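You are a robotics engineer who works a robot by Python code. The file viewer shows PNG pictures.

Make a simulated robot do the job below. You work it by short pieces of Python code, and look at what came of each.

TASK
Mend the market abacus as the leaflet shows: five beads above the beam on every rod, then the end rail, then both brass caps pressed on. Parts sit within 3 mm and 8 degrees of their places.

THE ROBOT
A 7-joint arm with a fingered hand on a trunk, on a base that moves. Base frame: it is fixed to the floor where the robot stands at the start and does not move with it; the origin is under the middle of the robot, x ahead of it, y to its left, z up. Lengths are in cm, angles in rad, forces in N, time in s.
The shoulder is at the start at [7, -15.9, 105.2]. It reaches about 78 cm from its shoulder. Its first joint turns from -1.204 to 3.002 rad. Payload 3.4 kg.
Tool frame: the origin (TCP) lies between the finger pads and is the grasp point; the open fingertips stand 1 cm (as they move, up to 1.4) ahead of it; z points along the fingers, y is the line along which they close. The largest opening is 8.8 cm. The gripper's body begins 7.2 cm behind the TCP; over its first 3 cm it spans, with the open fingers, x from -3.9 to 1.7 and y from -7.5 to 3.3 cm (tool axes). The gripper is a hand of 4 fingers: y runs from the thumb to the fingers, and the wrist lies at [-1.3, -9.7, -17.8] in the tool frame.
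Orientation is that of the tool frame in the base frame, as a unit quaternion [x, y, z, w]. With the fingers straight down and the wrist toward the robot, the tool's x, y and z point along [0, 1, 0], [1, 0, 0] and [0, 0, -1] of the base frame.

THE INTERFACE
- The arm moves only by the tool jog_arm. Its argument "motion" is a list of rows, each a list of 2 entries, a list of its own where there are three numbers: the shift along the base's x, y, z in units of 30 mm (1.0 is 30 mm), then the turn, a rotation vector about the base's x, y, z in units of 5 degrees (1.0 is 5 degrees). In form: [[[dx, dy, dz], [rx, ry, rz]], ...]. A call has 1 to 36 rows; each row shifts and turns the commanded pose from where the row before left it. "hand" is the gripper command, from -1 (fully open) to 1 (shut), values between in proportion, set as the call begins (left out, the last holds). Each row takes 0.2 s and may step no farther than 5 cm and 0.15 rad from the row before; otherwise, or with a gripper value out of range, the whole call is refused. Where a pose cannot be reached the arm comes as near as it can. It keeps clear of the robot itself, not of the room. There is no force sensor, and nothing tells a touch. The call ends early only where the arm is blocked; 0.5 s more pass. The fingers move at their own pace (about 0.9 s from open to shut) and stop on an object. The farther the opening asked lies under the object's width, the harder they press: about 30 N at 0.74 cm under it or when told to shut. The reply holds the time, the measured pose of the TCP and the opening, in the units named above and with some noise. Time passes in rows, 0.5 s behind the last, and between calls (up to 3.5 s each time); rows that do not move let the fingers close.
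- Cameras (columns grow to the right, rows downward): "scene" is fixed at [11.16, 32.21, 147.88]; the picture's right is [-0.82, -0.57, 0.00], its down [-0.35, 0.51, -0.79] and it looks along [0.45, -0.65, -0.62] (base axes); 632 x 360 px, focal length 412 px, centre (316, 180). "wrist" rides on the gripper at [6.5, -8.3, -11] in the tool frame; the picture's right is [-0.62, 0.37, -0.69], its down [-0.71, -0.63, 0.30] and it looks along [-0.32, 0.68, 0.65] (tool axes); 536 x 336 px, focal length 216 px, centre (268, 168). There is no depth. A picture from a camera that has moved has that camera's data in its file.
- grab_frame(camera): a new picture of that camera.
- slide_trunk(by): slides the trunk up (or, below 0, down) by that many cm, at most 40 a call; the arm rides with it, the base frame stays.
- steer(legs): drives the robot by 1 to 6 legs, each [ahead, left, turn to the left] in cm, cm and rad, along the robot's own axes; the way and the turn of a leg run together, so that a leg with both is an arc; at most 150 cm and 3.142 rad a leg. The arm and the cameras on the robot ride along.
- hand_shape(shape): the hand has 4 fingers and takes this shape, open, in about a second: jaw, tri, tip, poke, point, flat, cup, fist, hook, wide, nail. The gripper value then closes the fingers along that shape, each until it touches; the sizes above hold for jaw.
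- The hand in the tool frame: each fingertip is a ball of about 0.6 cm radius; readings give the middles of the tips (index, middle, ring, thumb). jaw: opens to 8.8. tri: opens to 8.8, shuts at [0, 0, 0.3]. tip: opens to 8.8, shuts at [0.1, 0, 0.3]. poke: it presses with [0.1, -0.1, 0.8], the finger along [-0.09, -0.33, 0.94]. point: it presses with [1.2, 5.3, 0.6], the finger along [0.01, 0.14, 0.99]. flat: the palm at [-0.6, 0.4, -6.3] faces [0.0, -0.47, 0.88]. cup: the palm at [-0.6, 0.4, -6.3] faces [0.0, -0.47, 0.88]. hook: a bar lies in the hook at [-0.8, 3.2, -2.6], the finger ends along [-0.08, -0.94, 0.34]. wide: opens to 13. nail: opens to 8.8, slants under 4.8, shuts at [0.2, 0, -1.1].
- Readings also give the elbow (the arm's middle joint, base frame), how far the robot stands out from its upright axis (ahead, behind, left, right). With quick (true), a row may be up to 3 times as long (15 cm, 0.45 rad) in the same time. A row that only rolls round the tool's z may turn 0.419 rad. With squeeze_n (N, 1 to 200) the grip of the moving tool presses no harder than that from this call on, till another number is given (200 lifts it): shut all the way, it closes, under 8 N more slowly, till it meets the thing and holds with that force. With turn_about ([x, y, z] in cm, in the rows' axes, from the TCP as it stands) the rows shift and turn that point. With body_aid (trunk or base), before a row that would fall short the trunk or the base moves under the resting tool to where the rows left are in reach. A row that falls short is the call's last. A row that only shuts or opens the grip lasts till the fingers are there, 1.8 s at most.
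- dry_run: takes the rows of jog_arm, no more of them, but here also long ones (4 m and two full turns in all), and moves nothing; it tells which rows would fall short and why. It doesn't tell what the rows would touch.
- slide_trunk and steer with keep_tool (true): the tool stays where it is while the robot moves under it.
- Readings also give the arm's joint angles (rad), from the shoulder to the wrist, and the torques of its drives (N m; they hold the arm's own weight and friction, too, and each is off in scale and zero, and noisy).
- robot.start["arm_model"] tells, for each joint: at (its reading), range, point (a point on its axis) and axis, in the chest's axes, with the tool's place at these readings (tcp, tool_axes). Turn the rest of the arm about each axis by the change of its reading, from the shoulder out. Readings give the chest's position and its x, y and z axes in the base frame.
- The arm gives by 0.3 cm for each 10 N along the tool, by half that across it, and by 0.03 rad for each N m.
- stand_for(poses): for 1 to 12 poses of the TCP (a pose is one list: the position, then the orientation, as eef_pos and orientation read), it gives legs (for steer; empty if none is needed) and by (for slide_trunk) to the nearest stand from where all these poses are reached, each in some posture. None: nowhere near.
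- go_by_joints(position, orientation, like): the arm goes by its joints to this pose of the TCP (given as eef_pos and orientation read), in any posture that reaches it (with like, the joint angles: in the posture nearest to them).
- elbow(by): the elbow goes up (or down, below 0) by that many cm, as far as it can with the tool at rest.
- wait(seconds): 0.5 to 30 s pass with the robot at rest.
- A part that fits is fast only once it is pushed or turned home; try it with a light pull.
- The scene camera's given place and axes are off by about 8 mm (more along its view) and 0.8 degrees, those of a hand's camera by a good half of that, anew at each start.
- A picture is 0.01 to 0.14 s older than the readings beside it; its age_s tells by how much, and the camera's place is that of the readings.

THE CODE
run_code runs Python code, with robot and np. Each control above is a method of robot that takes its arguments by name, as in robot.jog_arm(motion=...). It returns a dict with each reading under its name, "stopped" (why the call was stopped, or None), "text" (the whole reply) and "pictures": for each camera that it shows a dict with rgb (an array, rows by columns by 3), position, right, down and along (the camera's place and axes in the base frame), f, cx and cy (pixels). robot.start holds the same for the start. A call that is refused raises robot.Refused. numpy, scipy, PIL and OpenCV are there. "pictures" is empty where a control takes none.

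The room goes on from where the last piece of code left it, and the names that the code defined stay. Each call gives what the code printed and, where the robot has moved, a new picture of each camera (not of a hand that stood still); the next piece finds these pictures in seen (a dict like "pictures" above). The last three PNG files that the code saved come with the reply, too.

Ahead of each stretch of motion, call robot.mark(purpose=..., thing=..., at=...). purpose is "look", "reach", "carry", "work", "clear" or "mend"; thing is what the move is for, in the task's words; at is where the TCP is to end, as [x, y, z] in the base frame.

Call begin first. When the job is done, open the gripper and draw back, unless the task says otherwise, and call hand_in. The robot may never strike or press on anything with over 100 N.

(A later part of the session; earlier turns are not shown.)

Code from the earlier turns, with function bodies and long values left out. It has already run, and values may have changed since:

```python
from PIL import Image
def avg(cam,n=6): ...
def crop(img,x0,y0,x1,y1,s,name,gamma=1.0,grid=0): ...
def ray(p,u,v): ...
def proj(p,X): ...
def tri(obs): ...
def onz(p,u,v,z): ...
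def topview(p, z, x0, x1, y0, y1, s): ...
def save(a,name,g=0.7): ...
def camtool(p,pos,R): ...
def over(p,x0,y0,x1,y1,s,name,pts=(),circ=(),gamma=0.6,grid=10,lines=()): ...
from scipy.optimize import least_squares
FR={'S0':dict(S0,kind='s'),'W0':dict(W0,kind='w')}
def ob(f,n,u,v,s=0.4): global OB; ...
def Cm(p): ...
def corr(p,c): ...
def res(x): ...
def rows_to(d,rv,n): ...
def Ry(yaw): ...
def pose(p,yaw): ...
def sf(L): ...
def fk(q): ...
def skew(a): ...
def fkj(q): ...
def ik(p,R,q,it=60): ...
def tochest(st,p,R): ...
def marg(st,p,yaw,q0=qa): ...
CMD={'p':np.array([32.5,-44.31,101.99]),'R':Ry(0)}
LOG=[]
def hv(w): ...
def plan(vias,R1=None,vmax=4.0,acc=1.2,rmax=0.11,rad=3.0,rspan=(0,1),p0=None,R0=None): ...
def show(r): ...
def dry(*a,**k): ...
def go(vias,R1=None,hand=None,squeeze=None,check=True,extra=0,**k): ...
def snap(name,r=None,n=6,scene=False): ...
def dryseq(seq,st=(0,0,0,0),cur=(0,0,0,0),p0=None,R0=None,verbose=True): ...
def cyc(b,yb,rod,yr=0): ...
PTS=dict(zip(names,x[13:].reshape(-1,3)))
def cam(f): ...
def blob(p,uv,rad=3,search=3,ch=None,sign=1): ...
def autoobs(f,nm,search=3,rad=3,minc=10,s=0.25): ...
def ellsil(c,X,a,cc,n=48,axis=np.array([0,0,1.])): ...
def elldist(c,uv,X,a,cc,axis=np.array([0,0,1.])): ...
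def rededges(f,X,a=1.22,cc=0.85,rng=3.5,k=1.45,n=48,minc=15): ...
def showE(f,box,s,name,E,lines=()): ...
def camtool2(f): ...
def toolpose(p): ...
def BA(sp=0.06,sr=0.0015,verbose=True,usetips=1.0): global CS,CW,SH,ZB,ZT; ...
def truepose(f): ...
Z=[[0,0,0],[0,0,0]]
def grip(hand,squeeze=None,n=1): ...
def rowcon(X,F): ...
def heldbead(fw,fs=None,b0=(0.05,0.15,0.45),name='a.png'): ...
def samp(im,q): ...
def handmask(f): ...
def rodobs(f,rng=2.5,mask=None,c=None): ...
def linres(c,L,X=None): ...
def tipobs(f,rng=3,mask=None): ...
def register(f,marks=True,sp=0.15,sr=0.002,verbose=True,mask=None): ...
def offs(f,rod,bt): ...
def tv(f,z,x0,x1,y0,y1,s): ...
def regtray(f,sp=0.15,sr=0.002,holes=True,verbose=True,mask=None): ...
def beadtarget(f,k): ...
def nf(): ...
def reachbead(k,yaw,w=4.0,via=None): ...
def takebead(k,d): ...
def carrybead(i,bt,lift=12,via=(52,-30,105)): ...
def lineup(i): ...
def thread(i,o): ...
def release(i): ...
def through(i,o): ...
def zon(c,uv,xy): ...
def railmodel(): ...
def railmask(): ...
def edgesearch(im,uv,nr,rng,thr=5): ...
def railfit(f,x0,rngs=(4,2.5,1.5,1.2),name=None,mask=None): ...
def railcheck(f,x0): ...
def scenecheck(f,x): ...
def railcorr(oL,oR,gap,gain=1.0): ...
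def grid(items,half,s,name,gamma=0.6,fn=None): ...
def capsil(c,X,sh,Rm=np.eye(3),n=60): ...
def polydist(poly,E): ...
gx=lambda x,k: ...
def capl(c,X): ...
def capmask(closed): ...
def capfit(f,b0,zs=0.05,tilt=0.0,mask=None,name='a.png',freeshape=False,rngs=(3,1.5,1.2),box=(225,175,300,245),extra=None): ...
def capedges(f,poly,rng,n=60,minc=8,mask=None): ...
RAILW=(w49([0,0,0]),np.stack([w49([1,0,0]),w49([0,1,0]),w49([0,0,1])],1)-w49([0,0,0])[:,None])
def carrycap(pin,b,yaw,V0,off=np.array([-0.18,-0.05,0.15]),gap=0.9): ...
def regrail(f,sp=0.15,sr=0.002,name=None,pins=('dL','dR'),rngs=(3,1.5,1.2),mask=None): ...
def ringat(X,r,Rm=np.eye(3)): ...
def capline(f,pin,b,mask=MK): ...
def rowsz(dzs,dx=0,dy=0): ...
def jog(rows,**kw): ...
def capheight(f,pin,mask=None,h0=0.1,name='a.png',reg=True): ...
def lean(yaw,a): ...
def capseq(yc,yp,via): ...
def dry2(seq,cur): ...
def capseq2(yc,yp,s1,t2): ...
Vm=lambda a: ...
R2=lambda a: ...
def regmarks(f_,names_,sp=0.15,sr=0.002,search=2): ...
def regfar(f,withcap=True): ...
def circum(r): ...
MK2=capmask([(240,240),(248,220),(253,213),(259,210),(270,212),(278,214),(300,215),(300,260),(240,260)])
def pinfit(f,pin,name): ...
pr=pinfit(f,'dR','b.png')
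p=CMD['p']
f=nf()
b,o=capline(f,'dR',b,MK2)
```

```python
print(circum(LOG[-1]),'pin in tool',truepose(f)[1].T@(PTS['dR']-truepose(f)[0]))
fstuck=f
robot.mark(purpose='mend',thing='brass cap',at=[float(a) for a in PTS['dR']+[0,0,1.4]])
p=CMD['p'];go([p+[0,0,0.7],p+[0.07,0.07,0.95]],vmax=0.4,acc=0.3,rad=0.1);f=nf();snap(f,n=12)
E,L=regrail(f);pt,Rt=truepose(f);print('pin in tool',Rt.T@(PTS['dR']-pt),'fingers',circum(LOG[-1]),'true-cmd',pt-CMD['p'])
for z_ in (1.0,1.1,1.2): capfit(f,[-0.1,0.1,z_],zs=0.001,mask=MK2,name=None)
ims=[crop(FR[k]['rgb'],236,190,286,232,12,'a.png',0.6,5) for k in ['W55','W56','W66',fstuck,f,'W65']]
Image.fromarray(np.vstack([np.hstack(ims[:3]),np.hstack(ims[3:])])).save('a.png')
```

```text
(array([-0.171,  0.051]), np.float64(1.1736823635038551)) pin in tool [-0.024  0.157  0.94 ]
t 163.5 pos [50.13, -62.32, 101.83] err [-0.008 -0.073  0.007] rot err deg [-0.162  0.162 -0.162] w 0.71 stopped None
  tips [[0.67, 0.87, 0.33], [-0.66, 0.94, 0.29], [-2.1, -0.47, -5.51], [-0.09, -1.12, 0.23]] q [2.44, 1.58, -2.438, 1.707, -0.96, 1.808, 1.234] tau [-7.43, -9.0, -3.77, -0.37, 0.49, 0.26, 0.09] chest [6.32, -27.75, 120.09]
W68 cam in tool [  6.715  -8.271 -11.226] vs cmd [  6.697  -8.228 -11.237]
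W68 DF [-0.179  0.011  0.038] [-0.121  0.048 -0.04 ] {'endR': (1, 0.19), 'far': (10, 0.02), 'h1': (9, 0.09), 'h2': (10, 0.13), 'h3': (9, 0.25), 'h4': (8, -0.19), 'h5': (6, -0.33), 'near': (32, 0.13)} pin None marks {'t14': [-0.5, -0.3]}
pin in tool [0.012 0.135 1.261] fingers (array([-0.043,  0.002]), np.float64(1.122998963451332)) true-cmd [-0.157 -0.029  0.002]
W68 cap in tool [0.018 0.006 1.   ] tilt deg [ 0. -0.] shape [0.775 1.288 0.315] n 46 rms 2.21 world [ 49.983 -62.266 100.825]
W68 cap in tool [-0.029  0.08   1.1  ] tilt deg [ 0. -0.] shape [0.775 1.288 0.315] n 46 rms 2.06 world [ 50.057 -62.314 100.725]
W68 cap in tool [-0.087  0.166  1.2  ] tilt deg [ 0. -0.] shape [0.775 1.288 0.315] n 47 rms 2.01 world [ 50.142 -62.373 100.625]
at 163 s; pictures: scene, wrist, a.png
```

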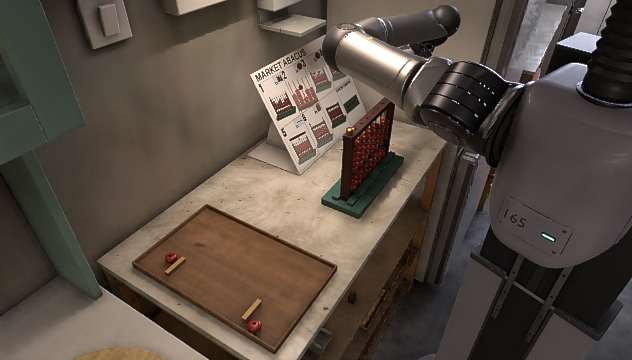

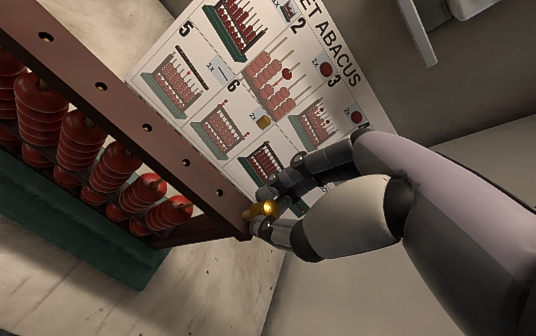

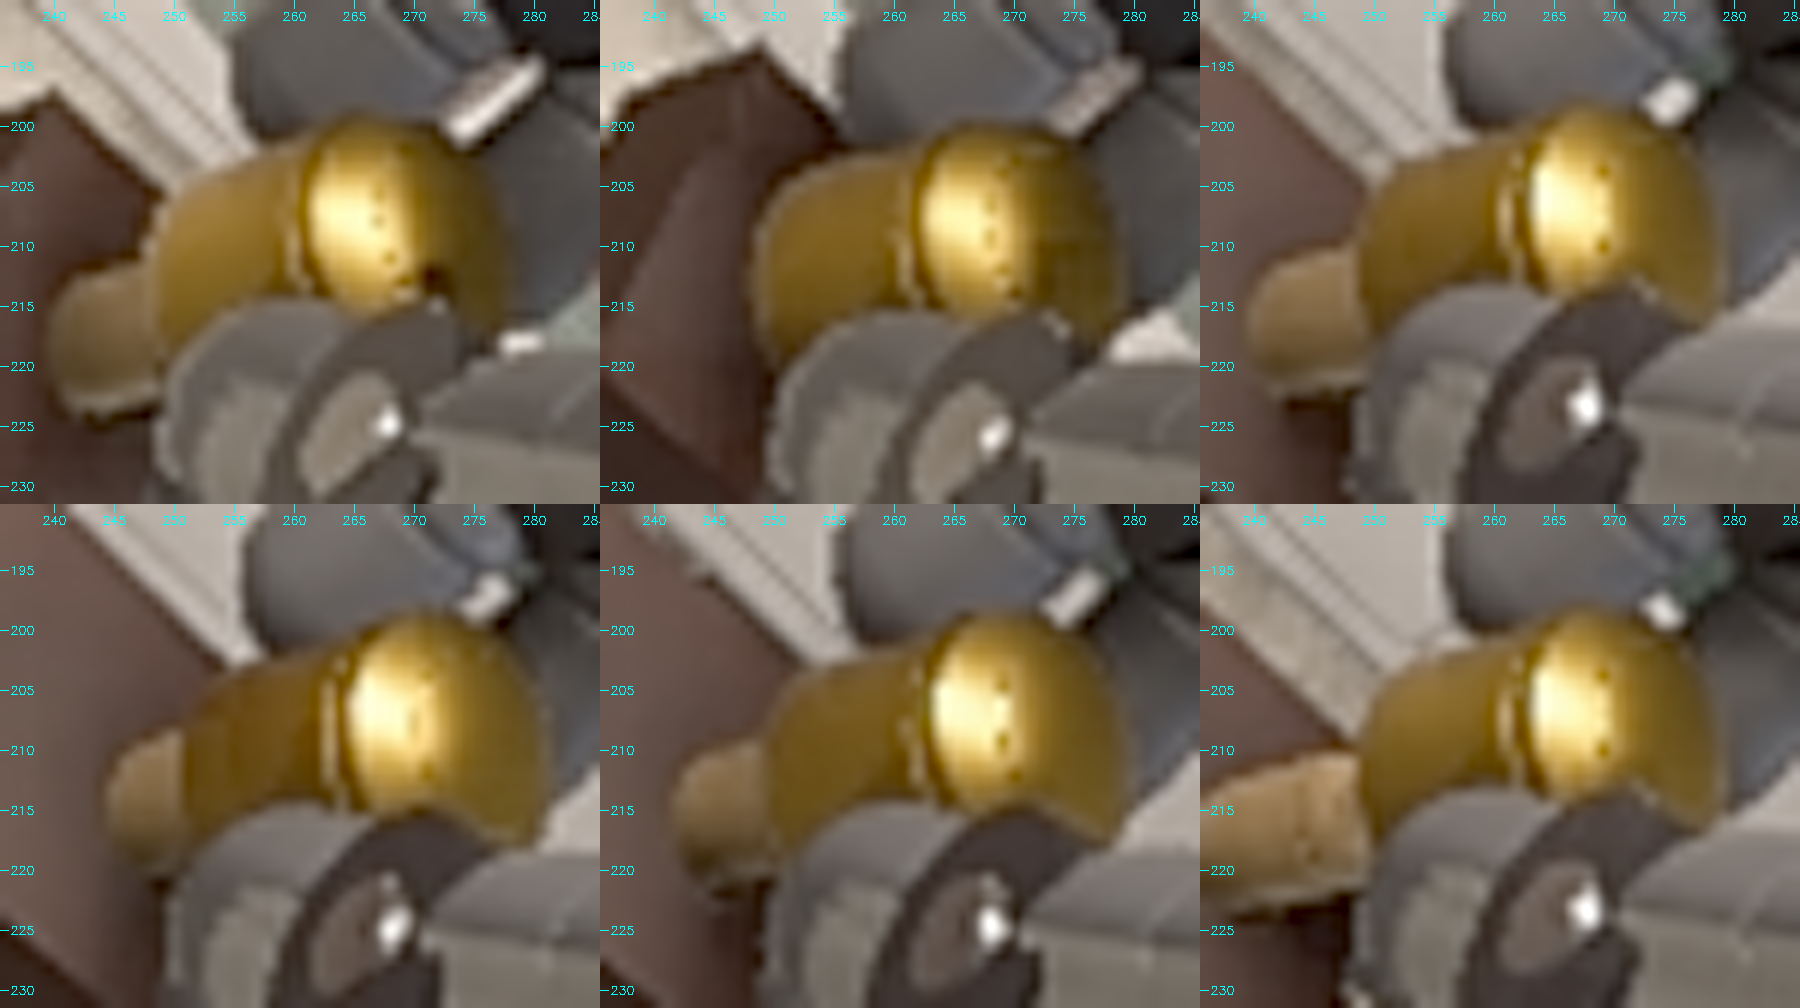

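```python
go([CMD['p']+[0.08,0.0,-0.16]],vmax=0.2,acc=0.2,extra=1);f=nf();snap(f,n=12)
def pinrel(f):
    E,L=regrail(f);pt,Rt=truepose(f);pp=Rt.T@(PTS['dR']-pt);print('pin in tool',pp,'fingers',circum(FR[f]['r']),'true-cmd',pt-CMD['p']);return pp
pp=pinrel(f)
for z_ in (1.0,1.1): capfit(f,[-0.1,0.1,z_],zs=0.001,mask=MK2,name=None)
c=cam(f);T=PTS['dR'];over(c,232,190,286,232,18,'a.png',lines=[ringat(np.r_[T[:2],RAILW[0][2]],0.405),ringat(T+[0,0,max(pp[2]-1.05,0)],0.76),ringat(T+[0,0,max(pp[2]-1.05,0)+1.29],0.76)],gamma=0.6,grid=5);
```

```text
t 164.4 pos [50.31, -62.26, 101.67] err [ 0.092 -0.013  0.007] rot err deg [-0.162  0.162 -0.162] w 0.71 stopped None
  tips [[0.67, 0.87, 0.33], [-0.66, 0.94, 0.29], [-2.1, -0.47, -5.51], [-0.09, -1.12, 0.23]] q [2.442, 1.576, -2.435, 1.703, -0.96, 1.799, 1.234] tau [-6.24, -10.07, -3.66, -0.41, 0.46, 0.13, 0.02] chest [6.31, -27.74, 120.09]
W69 cam in tool [  6.665  -8.361 -11.175] vs cmd [  6.707  -8.218 -11.187]
W69 DF [-0.111 -0.019  0.106] [-0.064  0.007 -0.062] {'endR': (3, -0.1), 'far': (15, 0.11), 'h1': (9, 0.16), 'h2': (10, 0.14), 'h3': (8, -0.51), 'h4': (4, -0.64), 'h5': (5, -0.4), 'near': (31, 0.09)} pin None marks {'t14': [0.1, -1.0]}
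pin in tool [ 0.023 -0.043  1.051] fingers (array([-0.043,  0.002]), np.float64(1.122998963451332)) true-cmd [-0.059 -0.043 -0.049]
W69 cap in tool [ 0.031 -0.005  1.   ] tilt deg [ 0. -0.] shape [0.775 1.288 0.315] n 46 rms 2.33 world [ 50.15  -62.266 100.614]
W69 cap in tool [-0.024  0.076  1.1  ] tilt deg [ 0. -0.] shape [0.775 1.288 0.315] n 46 rms 2.09 world [ 50.23  -62.322 100.514]
at 164 s; pictures: scene, wrist, a.png
```

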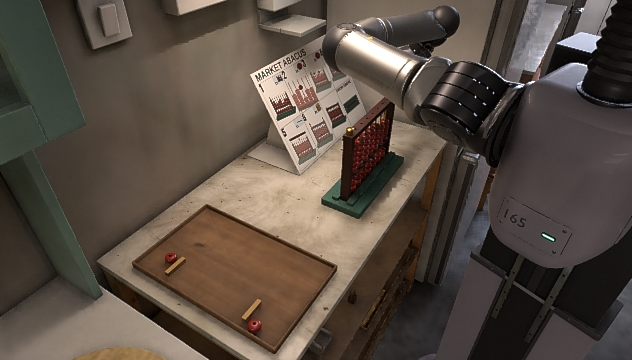

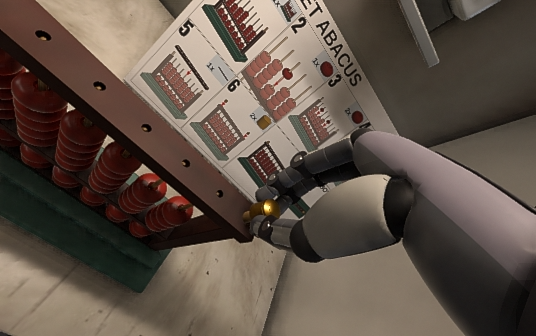

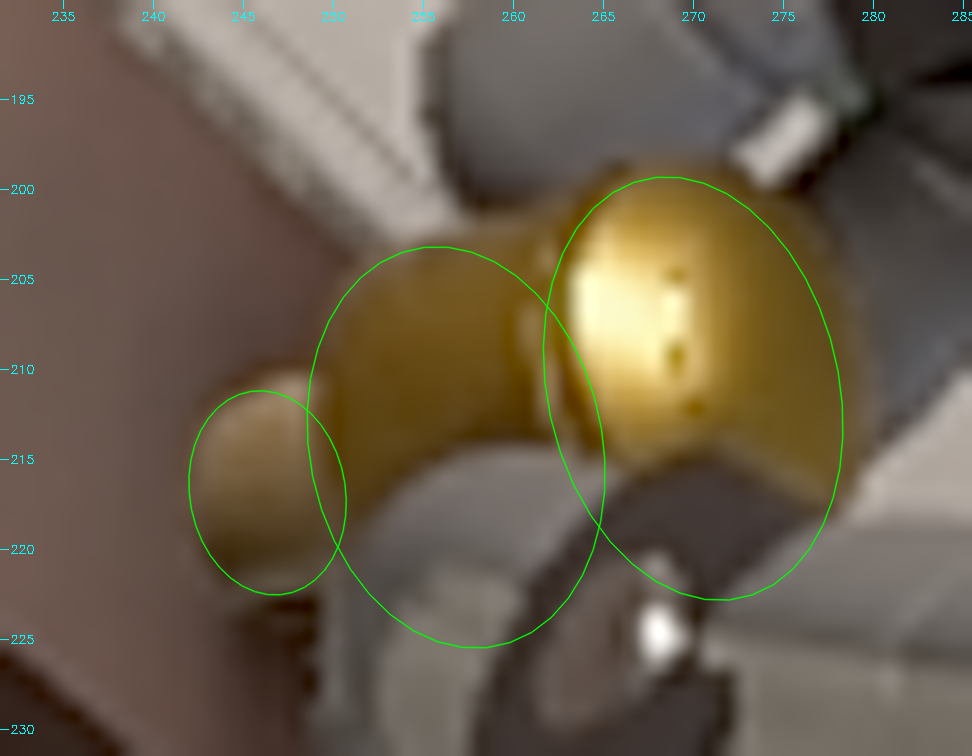

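```python
jog(rowsz([-0.1,-0.12,-0.14,-0.14],0.0,-0.02));f=nf();snap(f,n=8)
pp=pinrel(f)
for z_ in (1.0,1.1): capfit(f,[-0.1,0.1,z_],zs=0.001,mask=MK2,name=None)
c=cam(f);over(c,232,190,286,232,18,'a.png',lines=[ringat(np.r_[T[:2],RAILW[0][2]],0.405),ringat(T+[0,0,pp[2]-1.05],0.76),ringat(T+[0,0,pp[2]-1.05+1.29],0.76)],gamma=0.6,grid=5);
```

```text
t 165.4 pos [50.25, -62.35, 101.3] err [ 0.032 -0.083  0.137] rot err deg [-0.162  0.    -0.162] w 0.71 stopped None
  tips [[0.63, 0.9, 0.26], [-0.66, 0.9, 0.3], [-2.1, -0.47, -5.51], [0.01, -1.07, 0.16]] q [2.447, 1.58, -2.428, 1.703, -0.958, 1.792, 1.227] tau [-6.07, -9.79, -3.58, 0.21, 0.22, 0.14, 0.03] chest [6.33, -27.74, 120.09]
W70 cam in tool [  6.715  -8.279 -11.139] vs cmd [  6.687  -8.228 -11.257]
W70 DF [-0.147 -0.015  0.064] [-0.194  0.244 -0.038] {'endR': (2, -0.06), 'far': (30, 0.08), 'h1': (9, 0.23), 'h2': (9, 0.25), 'h3': (7, -0.5), 'h4': (3, -0.46), 'h5': (5, -0.18), 'near': (30, 0.06)} pin None marks {'t14': [-0.1, -0.2]}
pin in tool [ 0.056 -0.008  0.65 ] fingers (array([-0.015,  0.02 ]), np.float64(1.0907180182362501)) true-cmd [-0.098 -0.058  0.05 ]
W70 cap in tool [ 0.085 -0.004  1.   ] tilt deg [ 0. -0.] shape [0.775 1.288 0.315] n 48 rms 2.33 world [ 50.114 -62.249 100.213]
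W70 cap in tool [0.031 0.079 1.1  ] tilt deg [ 0. -0.] shape [0.775 1.288 0.315] n 49 rms 2.37 world [ 50.197 -62.304 100.113]
at 165 s; pictures: scene, wrist, a.png
```

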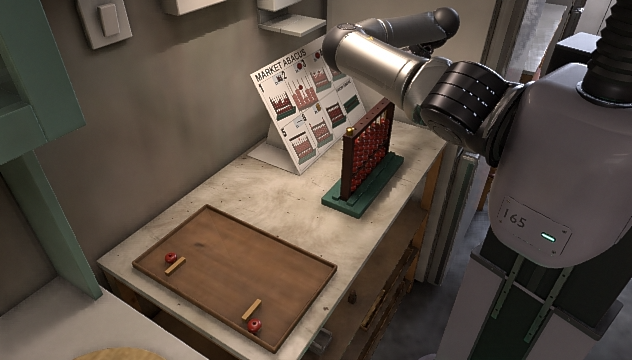

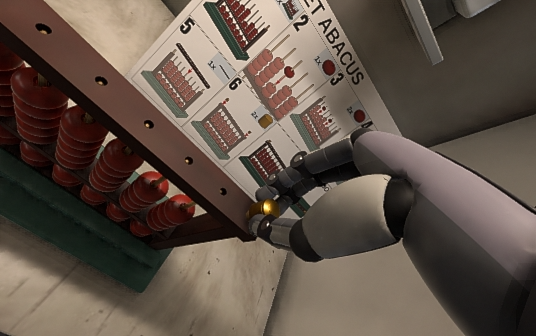

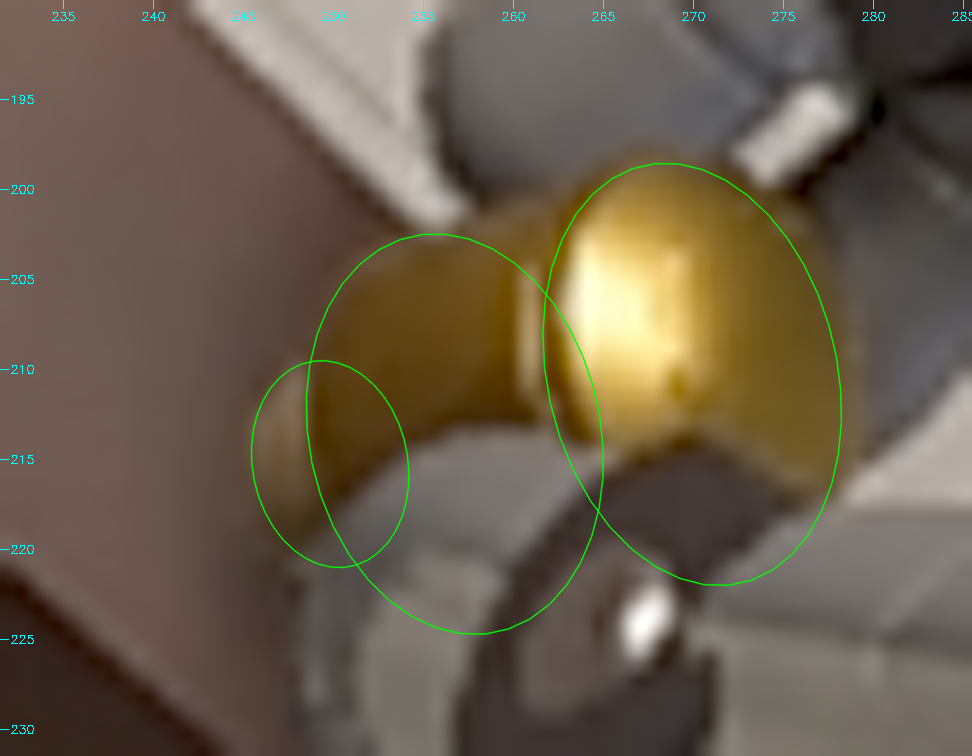

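```python
robot.mark(purpose='work',thing='brass cap',at=[float(a) for a in CMD['p']+[0,0,-0.8]])
jog(rowsz([-0.2,-0.3,-0.35,-0.35,-0.25,-0.15],0.0,0.02)+[Z],hand=1,squeeze_n=15);f=nf();snap(f,n=8)
pp=pinrel(f);capheight(f,'dR',MK2,reg=False)
```

```text
t 166.9 pos [50.25, -62.34, 100.37] err [ 0.032 -0.093  0.807] rot err deg [-0.405 -0.243 -0.162] w 0.78 stopped None
  tips [[0.64, 0.73, 0.23], [-0.66, 1.0, 0.29], [-2.1, -0.47, -5.51], [0.01, -0.93, 0.22]] q [2.457, 1.58, -2.405, 1.7, -0.953, 1.761, 1.208] tau [-1.45, -5.77, -0.69, -0.34, -1.01, -0.48, -0.07] chest [6.15, -27.47, 120.12]
W71 cam in tool [  6.778  -8.342 -11.104] vs cmd [  6.787  -8.338 -11.827]
W71 DF [-0.077 -0.1    0.027] [-0.106  0.099  0.02 ] {'far': (28, 0.1), 'h1': (8, 0.24), 'h2': (10, 0.25), 'h3': (8, 0.08), 'h4': (4, -0.13), 'h5': (5, -0.28), 'near': (29, 0.02)} pin None marks {'t14': [-0.2, -0.2]}
pin in tool [-0.039  0.026 -0.227] fingers (array([-0.171,  0.088]), np.float64(1.0343691931242247)) true-cmd [-0.133  0.008  0.772]
cap over rail [0.014 0.019 0.106] n 44 rms 2.21
at 167 s; pictures: scene, wrist, a.png
```

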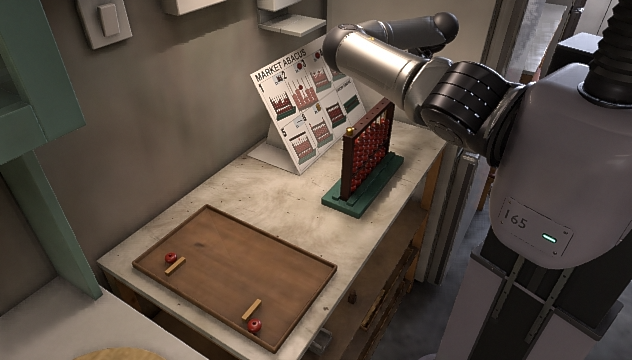

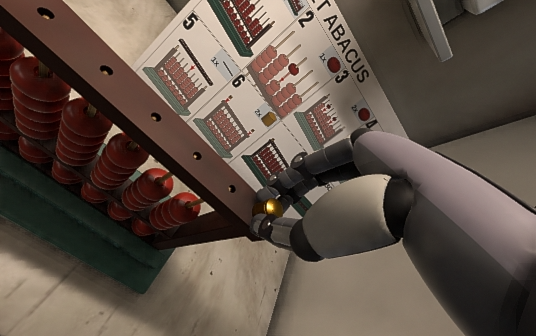

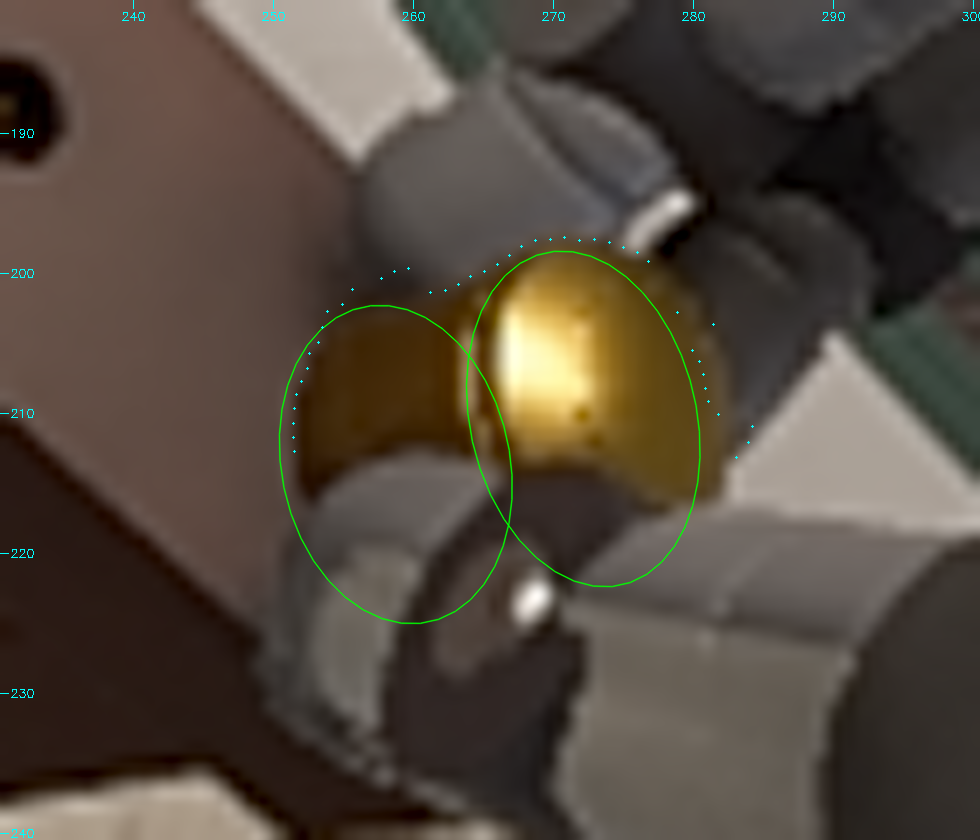

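```python
jog(rowsz([0.3,0.35,0.3,0.3,0.25,0.2]),hand=1,squeeze_n=2);f=nf();snap(f,n=8)
pp=pinrel(f);capheight(f,'dR',MK2,reg=False)
```

```text
t 168.8 pos [50.17, -62.34, 101.49] err [-0.048 -0.093  0.227] rot err deg [-0.162  0.     0.   ] w 0.96 stopped None
  tips [[0.63, 0.82, 0.18], [-0.66, 1.0, 0.29], [-2.18, -0.49, -5.02], [0.01, -0.93, 0.22]] q [2.429, 1.578, -2.416, 1.703, -0.958, 1.796, 1.227] tau [-6.51, -7.86, -3.51, -0.3, 0.13, 0.14, 0.06] chest [6.19, -27.67, 119.97]
W72 cam in tool [  6.879  -8.28  -10.99 ] vs cmd [  6.817  -8.328 -11.197]
W72 DF [ 0.049 -0.017  0.145] [-0.184  0.041 -0.049] {'endR': (3, -0.13), 'far': (30, -0.08), 'h1': (9, 0.1), 'h2': (10, 0.04), 'h3': (6, -0.85), 'h4': (4, -0.18), 'h5': (2, -0.63), 'near': (30, 0.06)} pin None marks {'t14': [-0.1, -0.2]}
pin in tool [ 0.044 -0.007  0.749] fingers (array([-0.128,  0.104]), np.float64(1.0426623771093009)) true-cmd [-0.096 -0.066  0.049]
cap over rail [-0.004 -0.005  0.052] n 51 rms 2.35
at 169 s; pictures: scene, wrist, a.png
```

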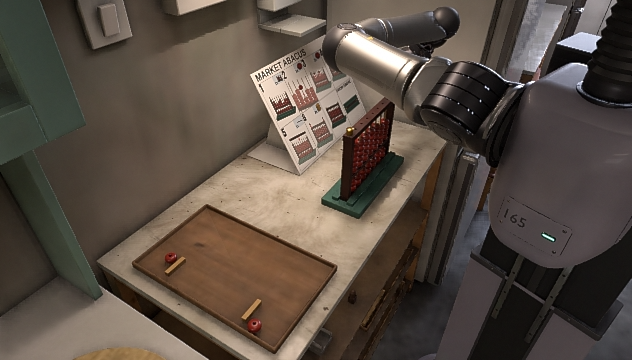

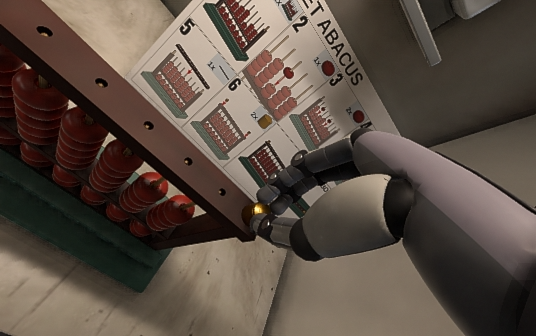

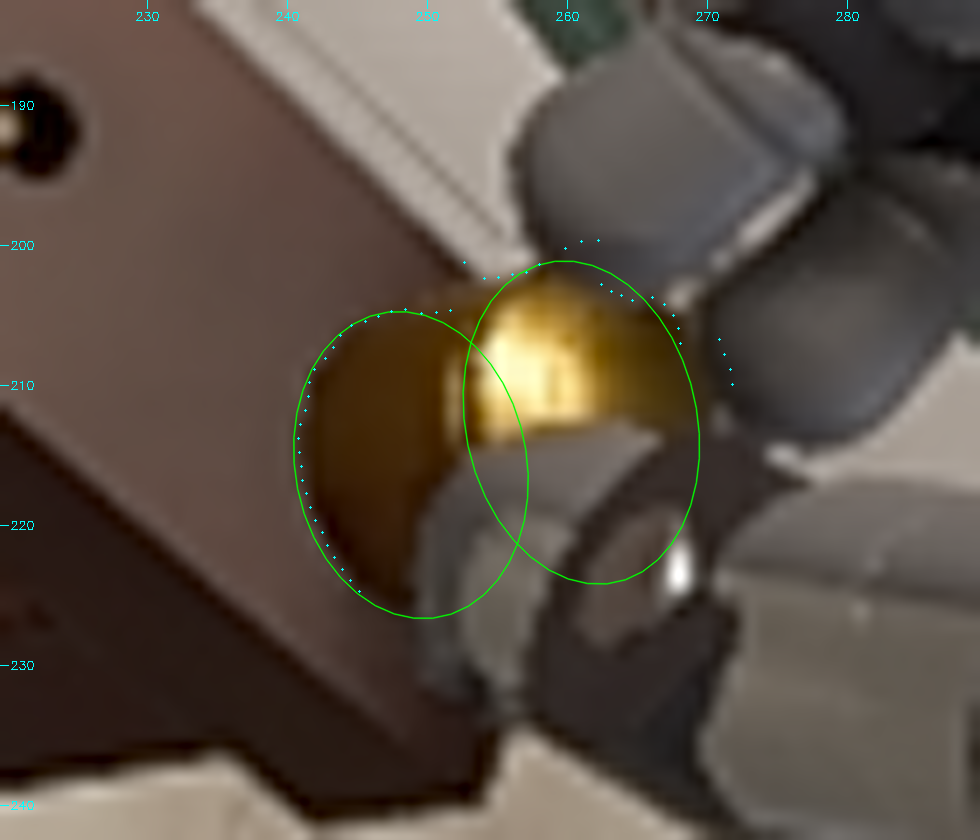

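```python
import inspect
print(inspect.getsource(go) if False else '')
print(CMD)
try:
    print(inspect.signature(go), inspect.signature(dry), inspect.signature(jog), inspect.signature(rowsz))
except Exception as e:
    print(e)
rows=[Z]+rowsz([0.6,1.0,1.5,2.0])+[[[-0.3/3,0.5/3,2.5/3],[0,0,0]],[[-1.0/3,1.5/3,2.2/3],[0,0,0]],[[-1.6/3,2.4/3,1.2/3],[0,0,0]],[[-1.6/3,2.4/3,0.5/3],[0,0,0]],[[-1.0/3,1.5/3,0.1/3],[0,0,0]],[[-0.4/3,0.6/3,0.0/3],[0,0,0]]]
print(rows)
r=robot.dry_run(motion=rows)
print(r['text'])
print(hv(3.3),hv(4.5))
```

```text
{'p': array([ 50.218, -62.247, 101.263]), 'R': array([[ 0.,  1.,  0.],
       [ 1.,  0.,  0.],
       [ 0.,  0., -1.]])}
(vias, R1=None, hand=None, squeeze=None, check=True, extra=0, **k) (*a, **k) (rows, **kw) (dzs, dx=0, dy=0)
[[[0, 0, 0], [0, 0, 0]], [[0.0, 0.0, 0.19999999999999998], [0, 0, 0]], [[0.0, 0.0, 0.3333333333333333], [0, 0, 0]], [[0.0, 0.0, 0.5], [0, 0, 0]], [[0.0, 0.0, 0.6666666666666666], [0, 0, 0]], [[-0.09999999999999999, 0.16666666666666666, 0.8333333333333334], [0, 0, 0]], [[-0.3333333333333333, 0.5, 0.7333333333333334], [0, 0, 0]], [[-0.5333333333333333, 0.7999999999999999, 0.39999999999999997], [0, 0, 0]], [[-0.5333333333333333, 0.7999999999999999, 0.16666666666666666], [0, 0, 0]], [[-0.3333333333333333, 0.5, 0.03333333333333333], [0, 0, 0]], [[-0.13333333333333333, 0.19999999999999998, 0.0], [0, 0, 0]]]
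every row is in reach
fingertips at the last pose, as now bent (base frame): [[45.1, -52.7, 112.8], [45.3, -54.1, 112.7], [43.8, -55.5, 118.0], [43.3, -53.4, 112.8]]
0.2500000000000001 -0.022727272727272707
at 169 s; pictures: scene, wrist
```

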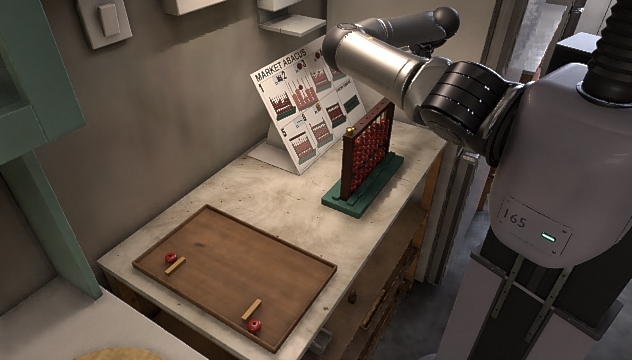

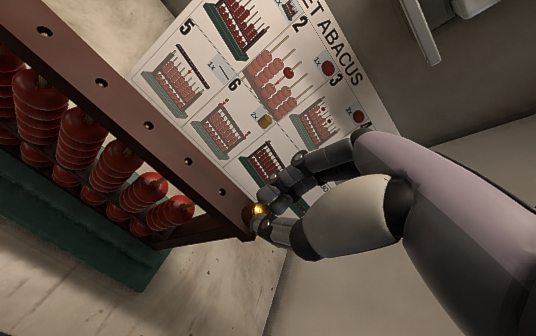

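```python
end=CMD['p']+3*np.sum([r_[0] for r_ in rows],axis=0)
robot.mark(purpose='clear',thing='brass cap',at=[float(v) for v in end])
r=jog(rows,hand=-1)
print(r['text'] if isinstance(r,dict) else r)
```

```text
t 175.8 pos [44.73, -54.1, 112.94] err [ 0.412 -0.753  0.077] rot err deg [-0.162  0.     0.   ] w 8.09 stopped None
  tips [[0.77, 4.89, 0.18], [-0.68, 5.06, 0.33], [-2.14, -0.58, -4.77], [0.03, -5.04, 0.08]] q [2.358, 1.325, -2.574, 2.093, -1.271, 2.033, 1.086] tau [-4.13, -7.15, -3.34, -1.41, 0.4, 0.26, 0.06] chest [6.22, -27.67, 121.5]
time: 175.8
eef_pos: [44.73, -54.1, 112.94]
orientation: [0.707, 0.707, -0.001, 0.001]
width: 8.09
shape: tri
fingertips: [[0.77, 4.89, 0.18], [-0.68, 5.06, 0.33], [-2.14, -0.58, -4.77], [0.03, -5.04, 0.08]]
joint angles: [2.358, 1.325, -2.574, 2.093, -1.271, 2.033, 1.086]
joint torques: [-4.13, -7.15, -3.34, -1.41, 0.4, 0.26, 0.06]
elbow: [49.95, -30.31, 126.64]
joints allow a turn about the tool's z of: [1.571, 0.0]
trunk travel left (down, up): [-83.7, 0.3]
robot x, y, heading: [5.95, -27.48, 1.298]
stands out: [26.0, 25.6, 26.0, 50.9]
chest position: [6.22, -27.67, 121.5]
chest axes: [[0.2679, 0.9635, 0.0009], [-0.9635, 0.2679, 0.0018], [0.0015, -0.0014, 1.0]]
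at 176 s; pictures: scene, wrist
```

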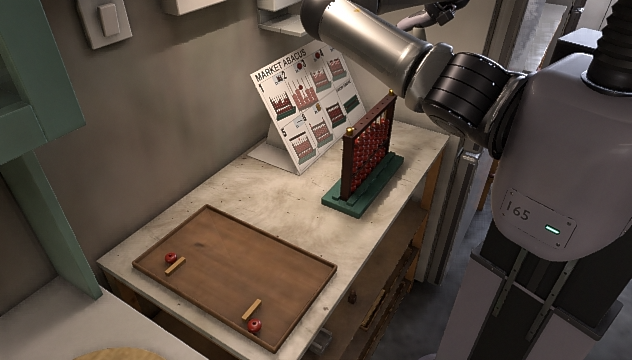

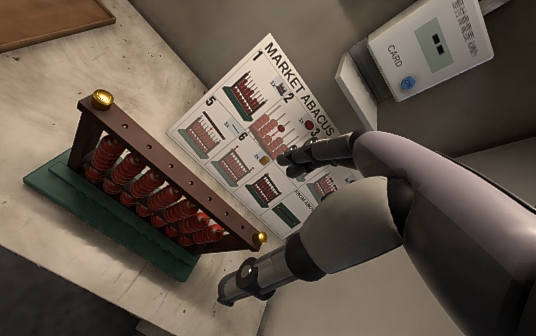

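```python
from PIL import Image
def avg(camn,n=6):
    ims=[robot.grab_frame(camera=camn)['pictures'][camn]['rgb'].astype(float) for _ in range(n)]
    return np.mean(ims,axis=0)
w=avg('wrist'); s=avg('scene')
def sv(a,box,k,name,g=0.7):
    a=(255*(a/255)**g).clip(0,255).astype(np.uint8)
    im=Image.fromarray(a).crop(box); im=im.resize((im.width*k,im.height*k),Image.LANCZOS); im.save(name)
sv(w,(10,70,290,290),4,'final_w.png')
sv(s,(305,75,425,225),7,'final_s.png')
```

```text
at 184 s; pictures: final_w.png, final_s.png
```

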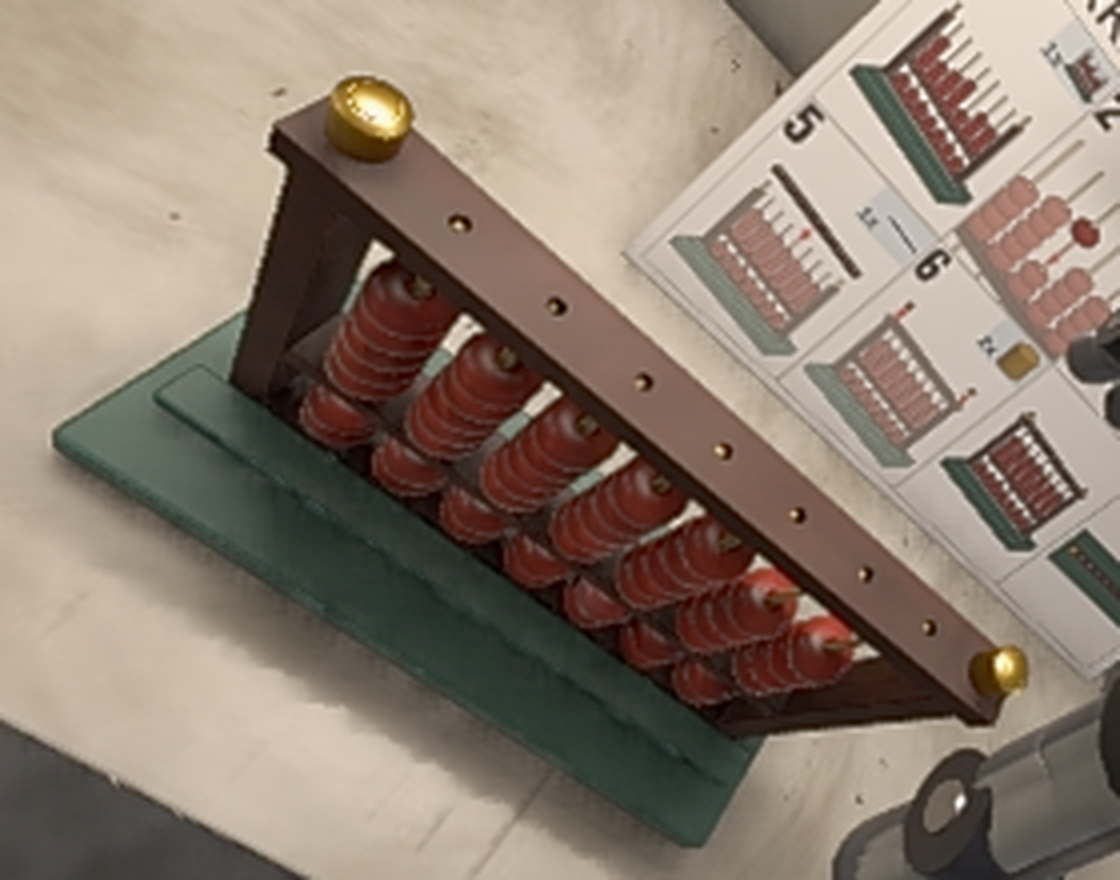

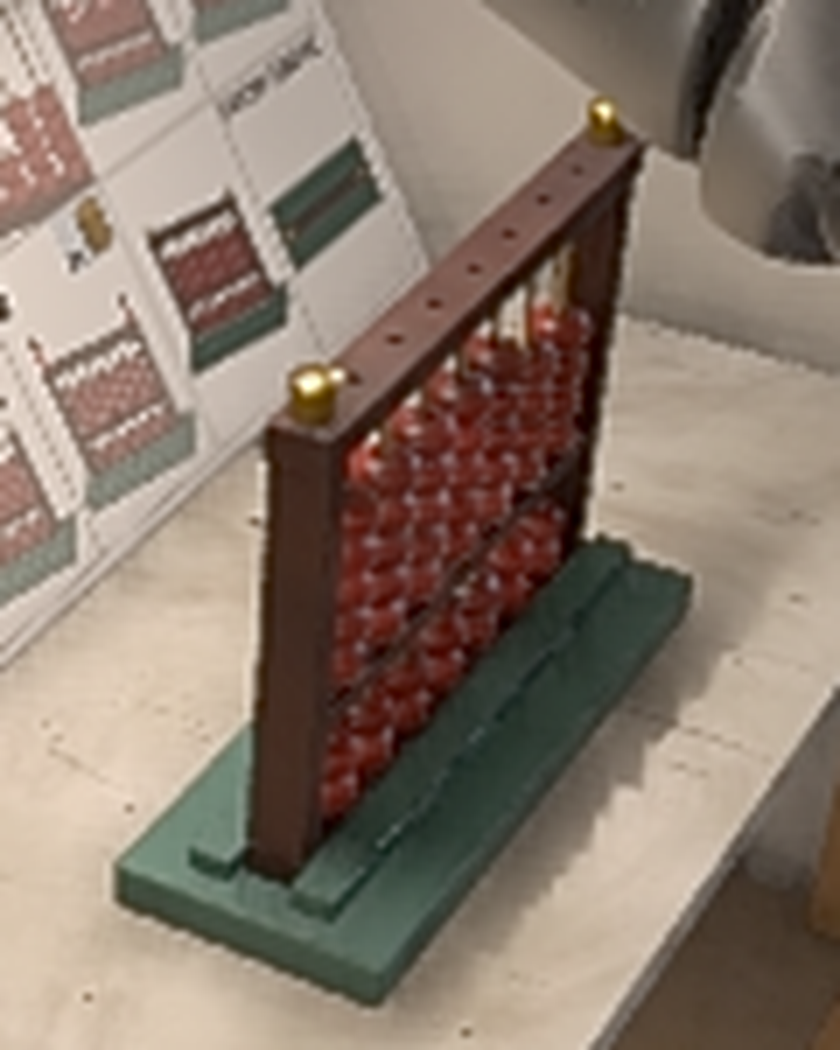

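```python
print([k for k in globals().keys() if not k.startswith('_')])
print({k:np.round(v,2).tolist() for k,v in PTS.items()} if isinstance(PTS,dict) else PTS)
print(type(FR),len(FR))
print(type(LOG),len(LOG))
sv(w,(130,170,250,260),9,'final_w2.png',g=0.6)
import os,glob
print(os.getcwd(),len(glob.glob('*.png')),sorted(glob.glob('*.png'))[:200])
```

```text
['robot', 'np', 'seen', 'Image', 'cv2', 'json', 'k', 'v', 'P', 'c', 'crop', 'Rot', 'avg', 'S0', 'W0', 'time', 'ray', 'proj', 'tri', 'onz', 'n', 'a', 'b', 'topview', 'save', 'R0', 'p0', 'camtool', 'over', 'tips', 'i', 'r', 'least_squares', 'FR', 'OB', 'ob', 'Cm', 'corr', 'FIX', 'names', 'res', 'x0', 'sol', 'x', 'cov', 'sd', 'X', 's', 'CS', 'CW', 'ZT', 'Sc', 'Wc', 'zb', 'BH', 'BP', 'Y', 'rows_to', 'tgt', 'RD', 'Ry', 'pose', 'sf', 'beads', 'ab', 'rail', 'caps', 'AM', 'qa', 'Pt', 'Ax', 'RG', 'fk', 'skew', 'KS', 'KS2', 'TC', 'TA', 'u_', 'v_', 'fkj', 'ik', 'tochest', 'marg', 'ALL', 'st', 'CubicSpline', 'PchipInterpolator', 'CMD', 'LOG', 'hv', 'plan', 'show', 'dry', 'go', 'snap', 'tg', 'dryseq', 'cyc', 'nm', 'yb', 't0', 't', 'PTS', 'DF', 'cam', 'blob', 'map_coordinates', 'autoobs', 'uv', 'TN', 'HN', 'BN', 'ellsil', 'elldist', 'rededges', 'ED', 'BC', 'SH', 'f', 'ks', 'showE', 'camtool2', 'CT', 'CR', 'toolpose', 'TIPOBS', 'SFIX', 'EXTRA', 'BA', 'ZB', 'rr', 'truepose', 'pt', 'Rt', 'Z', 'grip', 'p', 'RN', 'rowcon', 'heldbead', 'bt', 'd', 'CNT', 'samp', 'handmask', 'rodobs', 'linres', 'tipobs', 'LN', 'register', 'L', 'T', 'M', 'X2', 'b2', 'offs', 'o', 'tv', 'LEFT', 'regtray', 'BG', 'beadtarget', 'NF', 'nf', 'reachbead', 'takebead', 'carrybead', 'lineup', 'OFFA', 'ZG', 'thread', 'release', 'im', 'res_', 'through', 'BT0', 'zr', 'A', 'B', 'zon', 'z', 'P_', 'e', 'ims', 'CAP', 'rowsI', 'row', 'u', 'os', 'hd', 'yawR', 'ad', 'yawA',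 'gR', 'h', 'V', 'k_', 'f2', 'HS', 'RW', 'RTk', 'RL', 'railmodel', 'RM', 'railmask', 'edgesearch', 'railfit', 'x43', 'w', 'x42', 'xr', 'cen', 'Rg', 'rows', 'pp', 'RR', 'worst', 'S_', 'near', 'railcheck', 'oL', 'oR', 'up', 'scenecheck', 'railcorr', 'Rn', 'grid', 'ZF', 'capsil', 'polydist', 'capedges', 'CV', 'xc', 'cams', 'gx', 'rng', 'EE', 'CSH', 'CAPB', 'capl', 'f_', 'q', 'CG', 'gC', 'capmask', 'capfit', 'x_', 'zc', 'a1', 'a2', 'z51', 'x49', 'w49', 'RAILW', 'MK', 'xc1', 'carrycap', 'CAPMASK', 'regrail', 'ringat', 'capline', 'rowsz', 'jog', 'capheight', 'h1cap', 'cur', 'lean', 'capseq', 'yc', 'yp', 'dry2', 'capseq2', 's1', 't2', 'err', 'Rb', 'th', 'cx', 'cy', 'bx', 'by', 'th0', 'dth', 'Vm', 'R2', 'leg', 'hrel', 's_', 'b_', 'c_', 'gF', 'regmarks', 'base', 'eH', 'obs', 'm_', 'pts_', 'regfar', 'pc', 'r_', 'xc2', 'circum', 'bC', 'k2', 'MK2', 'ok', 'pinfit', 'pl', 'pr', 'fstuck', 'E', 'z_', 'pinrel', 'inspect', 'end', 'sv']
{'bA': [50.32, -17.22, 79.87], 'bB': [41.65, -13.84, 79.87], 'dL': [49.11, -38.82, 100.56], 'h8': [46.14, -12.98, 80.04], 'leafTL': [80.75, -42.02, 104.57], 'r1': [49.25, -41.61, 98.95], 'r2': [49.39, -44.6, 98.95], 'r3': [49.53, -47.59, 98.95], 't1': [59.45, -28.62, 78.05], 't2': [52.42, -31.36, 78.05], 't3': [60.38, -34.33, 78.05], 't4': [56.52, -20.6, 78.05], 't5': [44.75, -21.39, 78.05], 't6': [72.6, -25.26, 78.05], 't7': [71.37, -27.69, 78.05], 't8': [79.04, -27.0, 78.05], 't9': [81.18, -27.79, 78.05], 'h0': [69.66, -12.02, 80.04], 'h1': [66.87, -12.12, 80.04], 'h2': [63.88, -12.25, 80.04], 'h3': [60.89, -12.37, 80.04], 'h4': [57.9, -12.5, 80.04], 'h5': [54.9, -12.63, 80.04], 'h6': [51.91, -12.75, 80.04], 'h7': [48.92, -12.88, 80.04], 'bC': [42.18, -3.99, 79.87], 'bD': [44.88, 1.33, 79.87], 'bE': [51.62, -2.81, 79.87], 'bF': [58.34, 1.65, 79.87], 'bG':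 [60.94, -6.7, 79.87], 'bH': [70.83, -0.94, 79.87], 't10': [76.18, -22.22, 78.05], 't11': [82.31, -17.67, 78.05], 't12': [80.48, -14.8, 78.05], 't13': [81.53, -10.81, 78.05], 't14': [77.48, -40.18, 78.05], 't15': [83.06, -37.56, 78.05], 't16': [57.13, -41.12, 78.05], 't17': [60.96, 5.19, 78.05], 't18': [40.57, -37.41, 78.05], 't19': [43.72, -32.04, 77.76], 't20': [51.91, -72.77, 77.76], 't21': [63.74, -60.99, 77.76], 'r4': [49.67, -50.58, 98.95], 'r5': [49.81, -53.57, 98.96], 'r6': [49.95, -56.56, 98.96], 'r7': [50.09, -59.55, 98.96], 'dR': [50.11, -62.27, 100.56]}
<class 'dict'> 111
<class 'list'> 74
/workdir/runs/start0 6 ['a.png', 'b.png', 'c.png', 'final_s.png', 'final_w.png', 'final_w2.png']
at 184 s; pictures: final_w2.png
```

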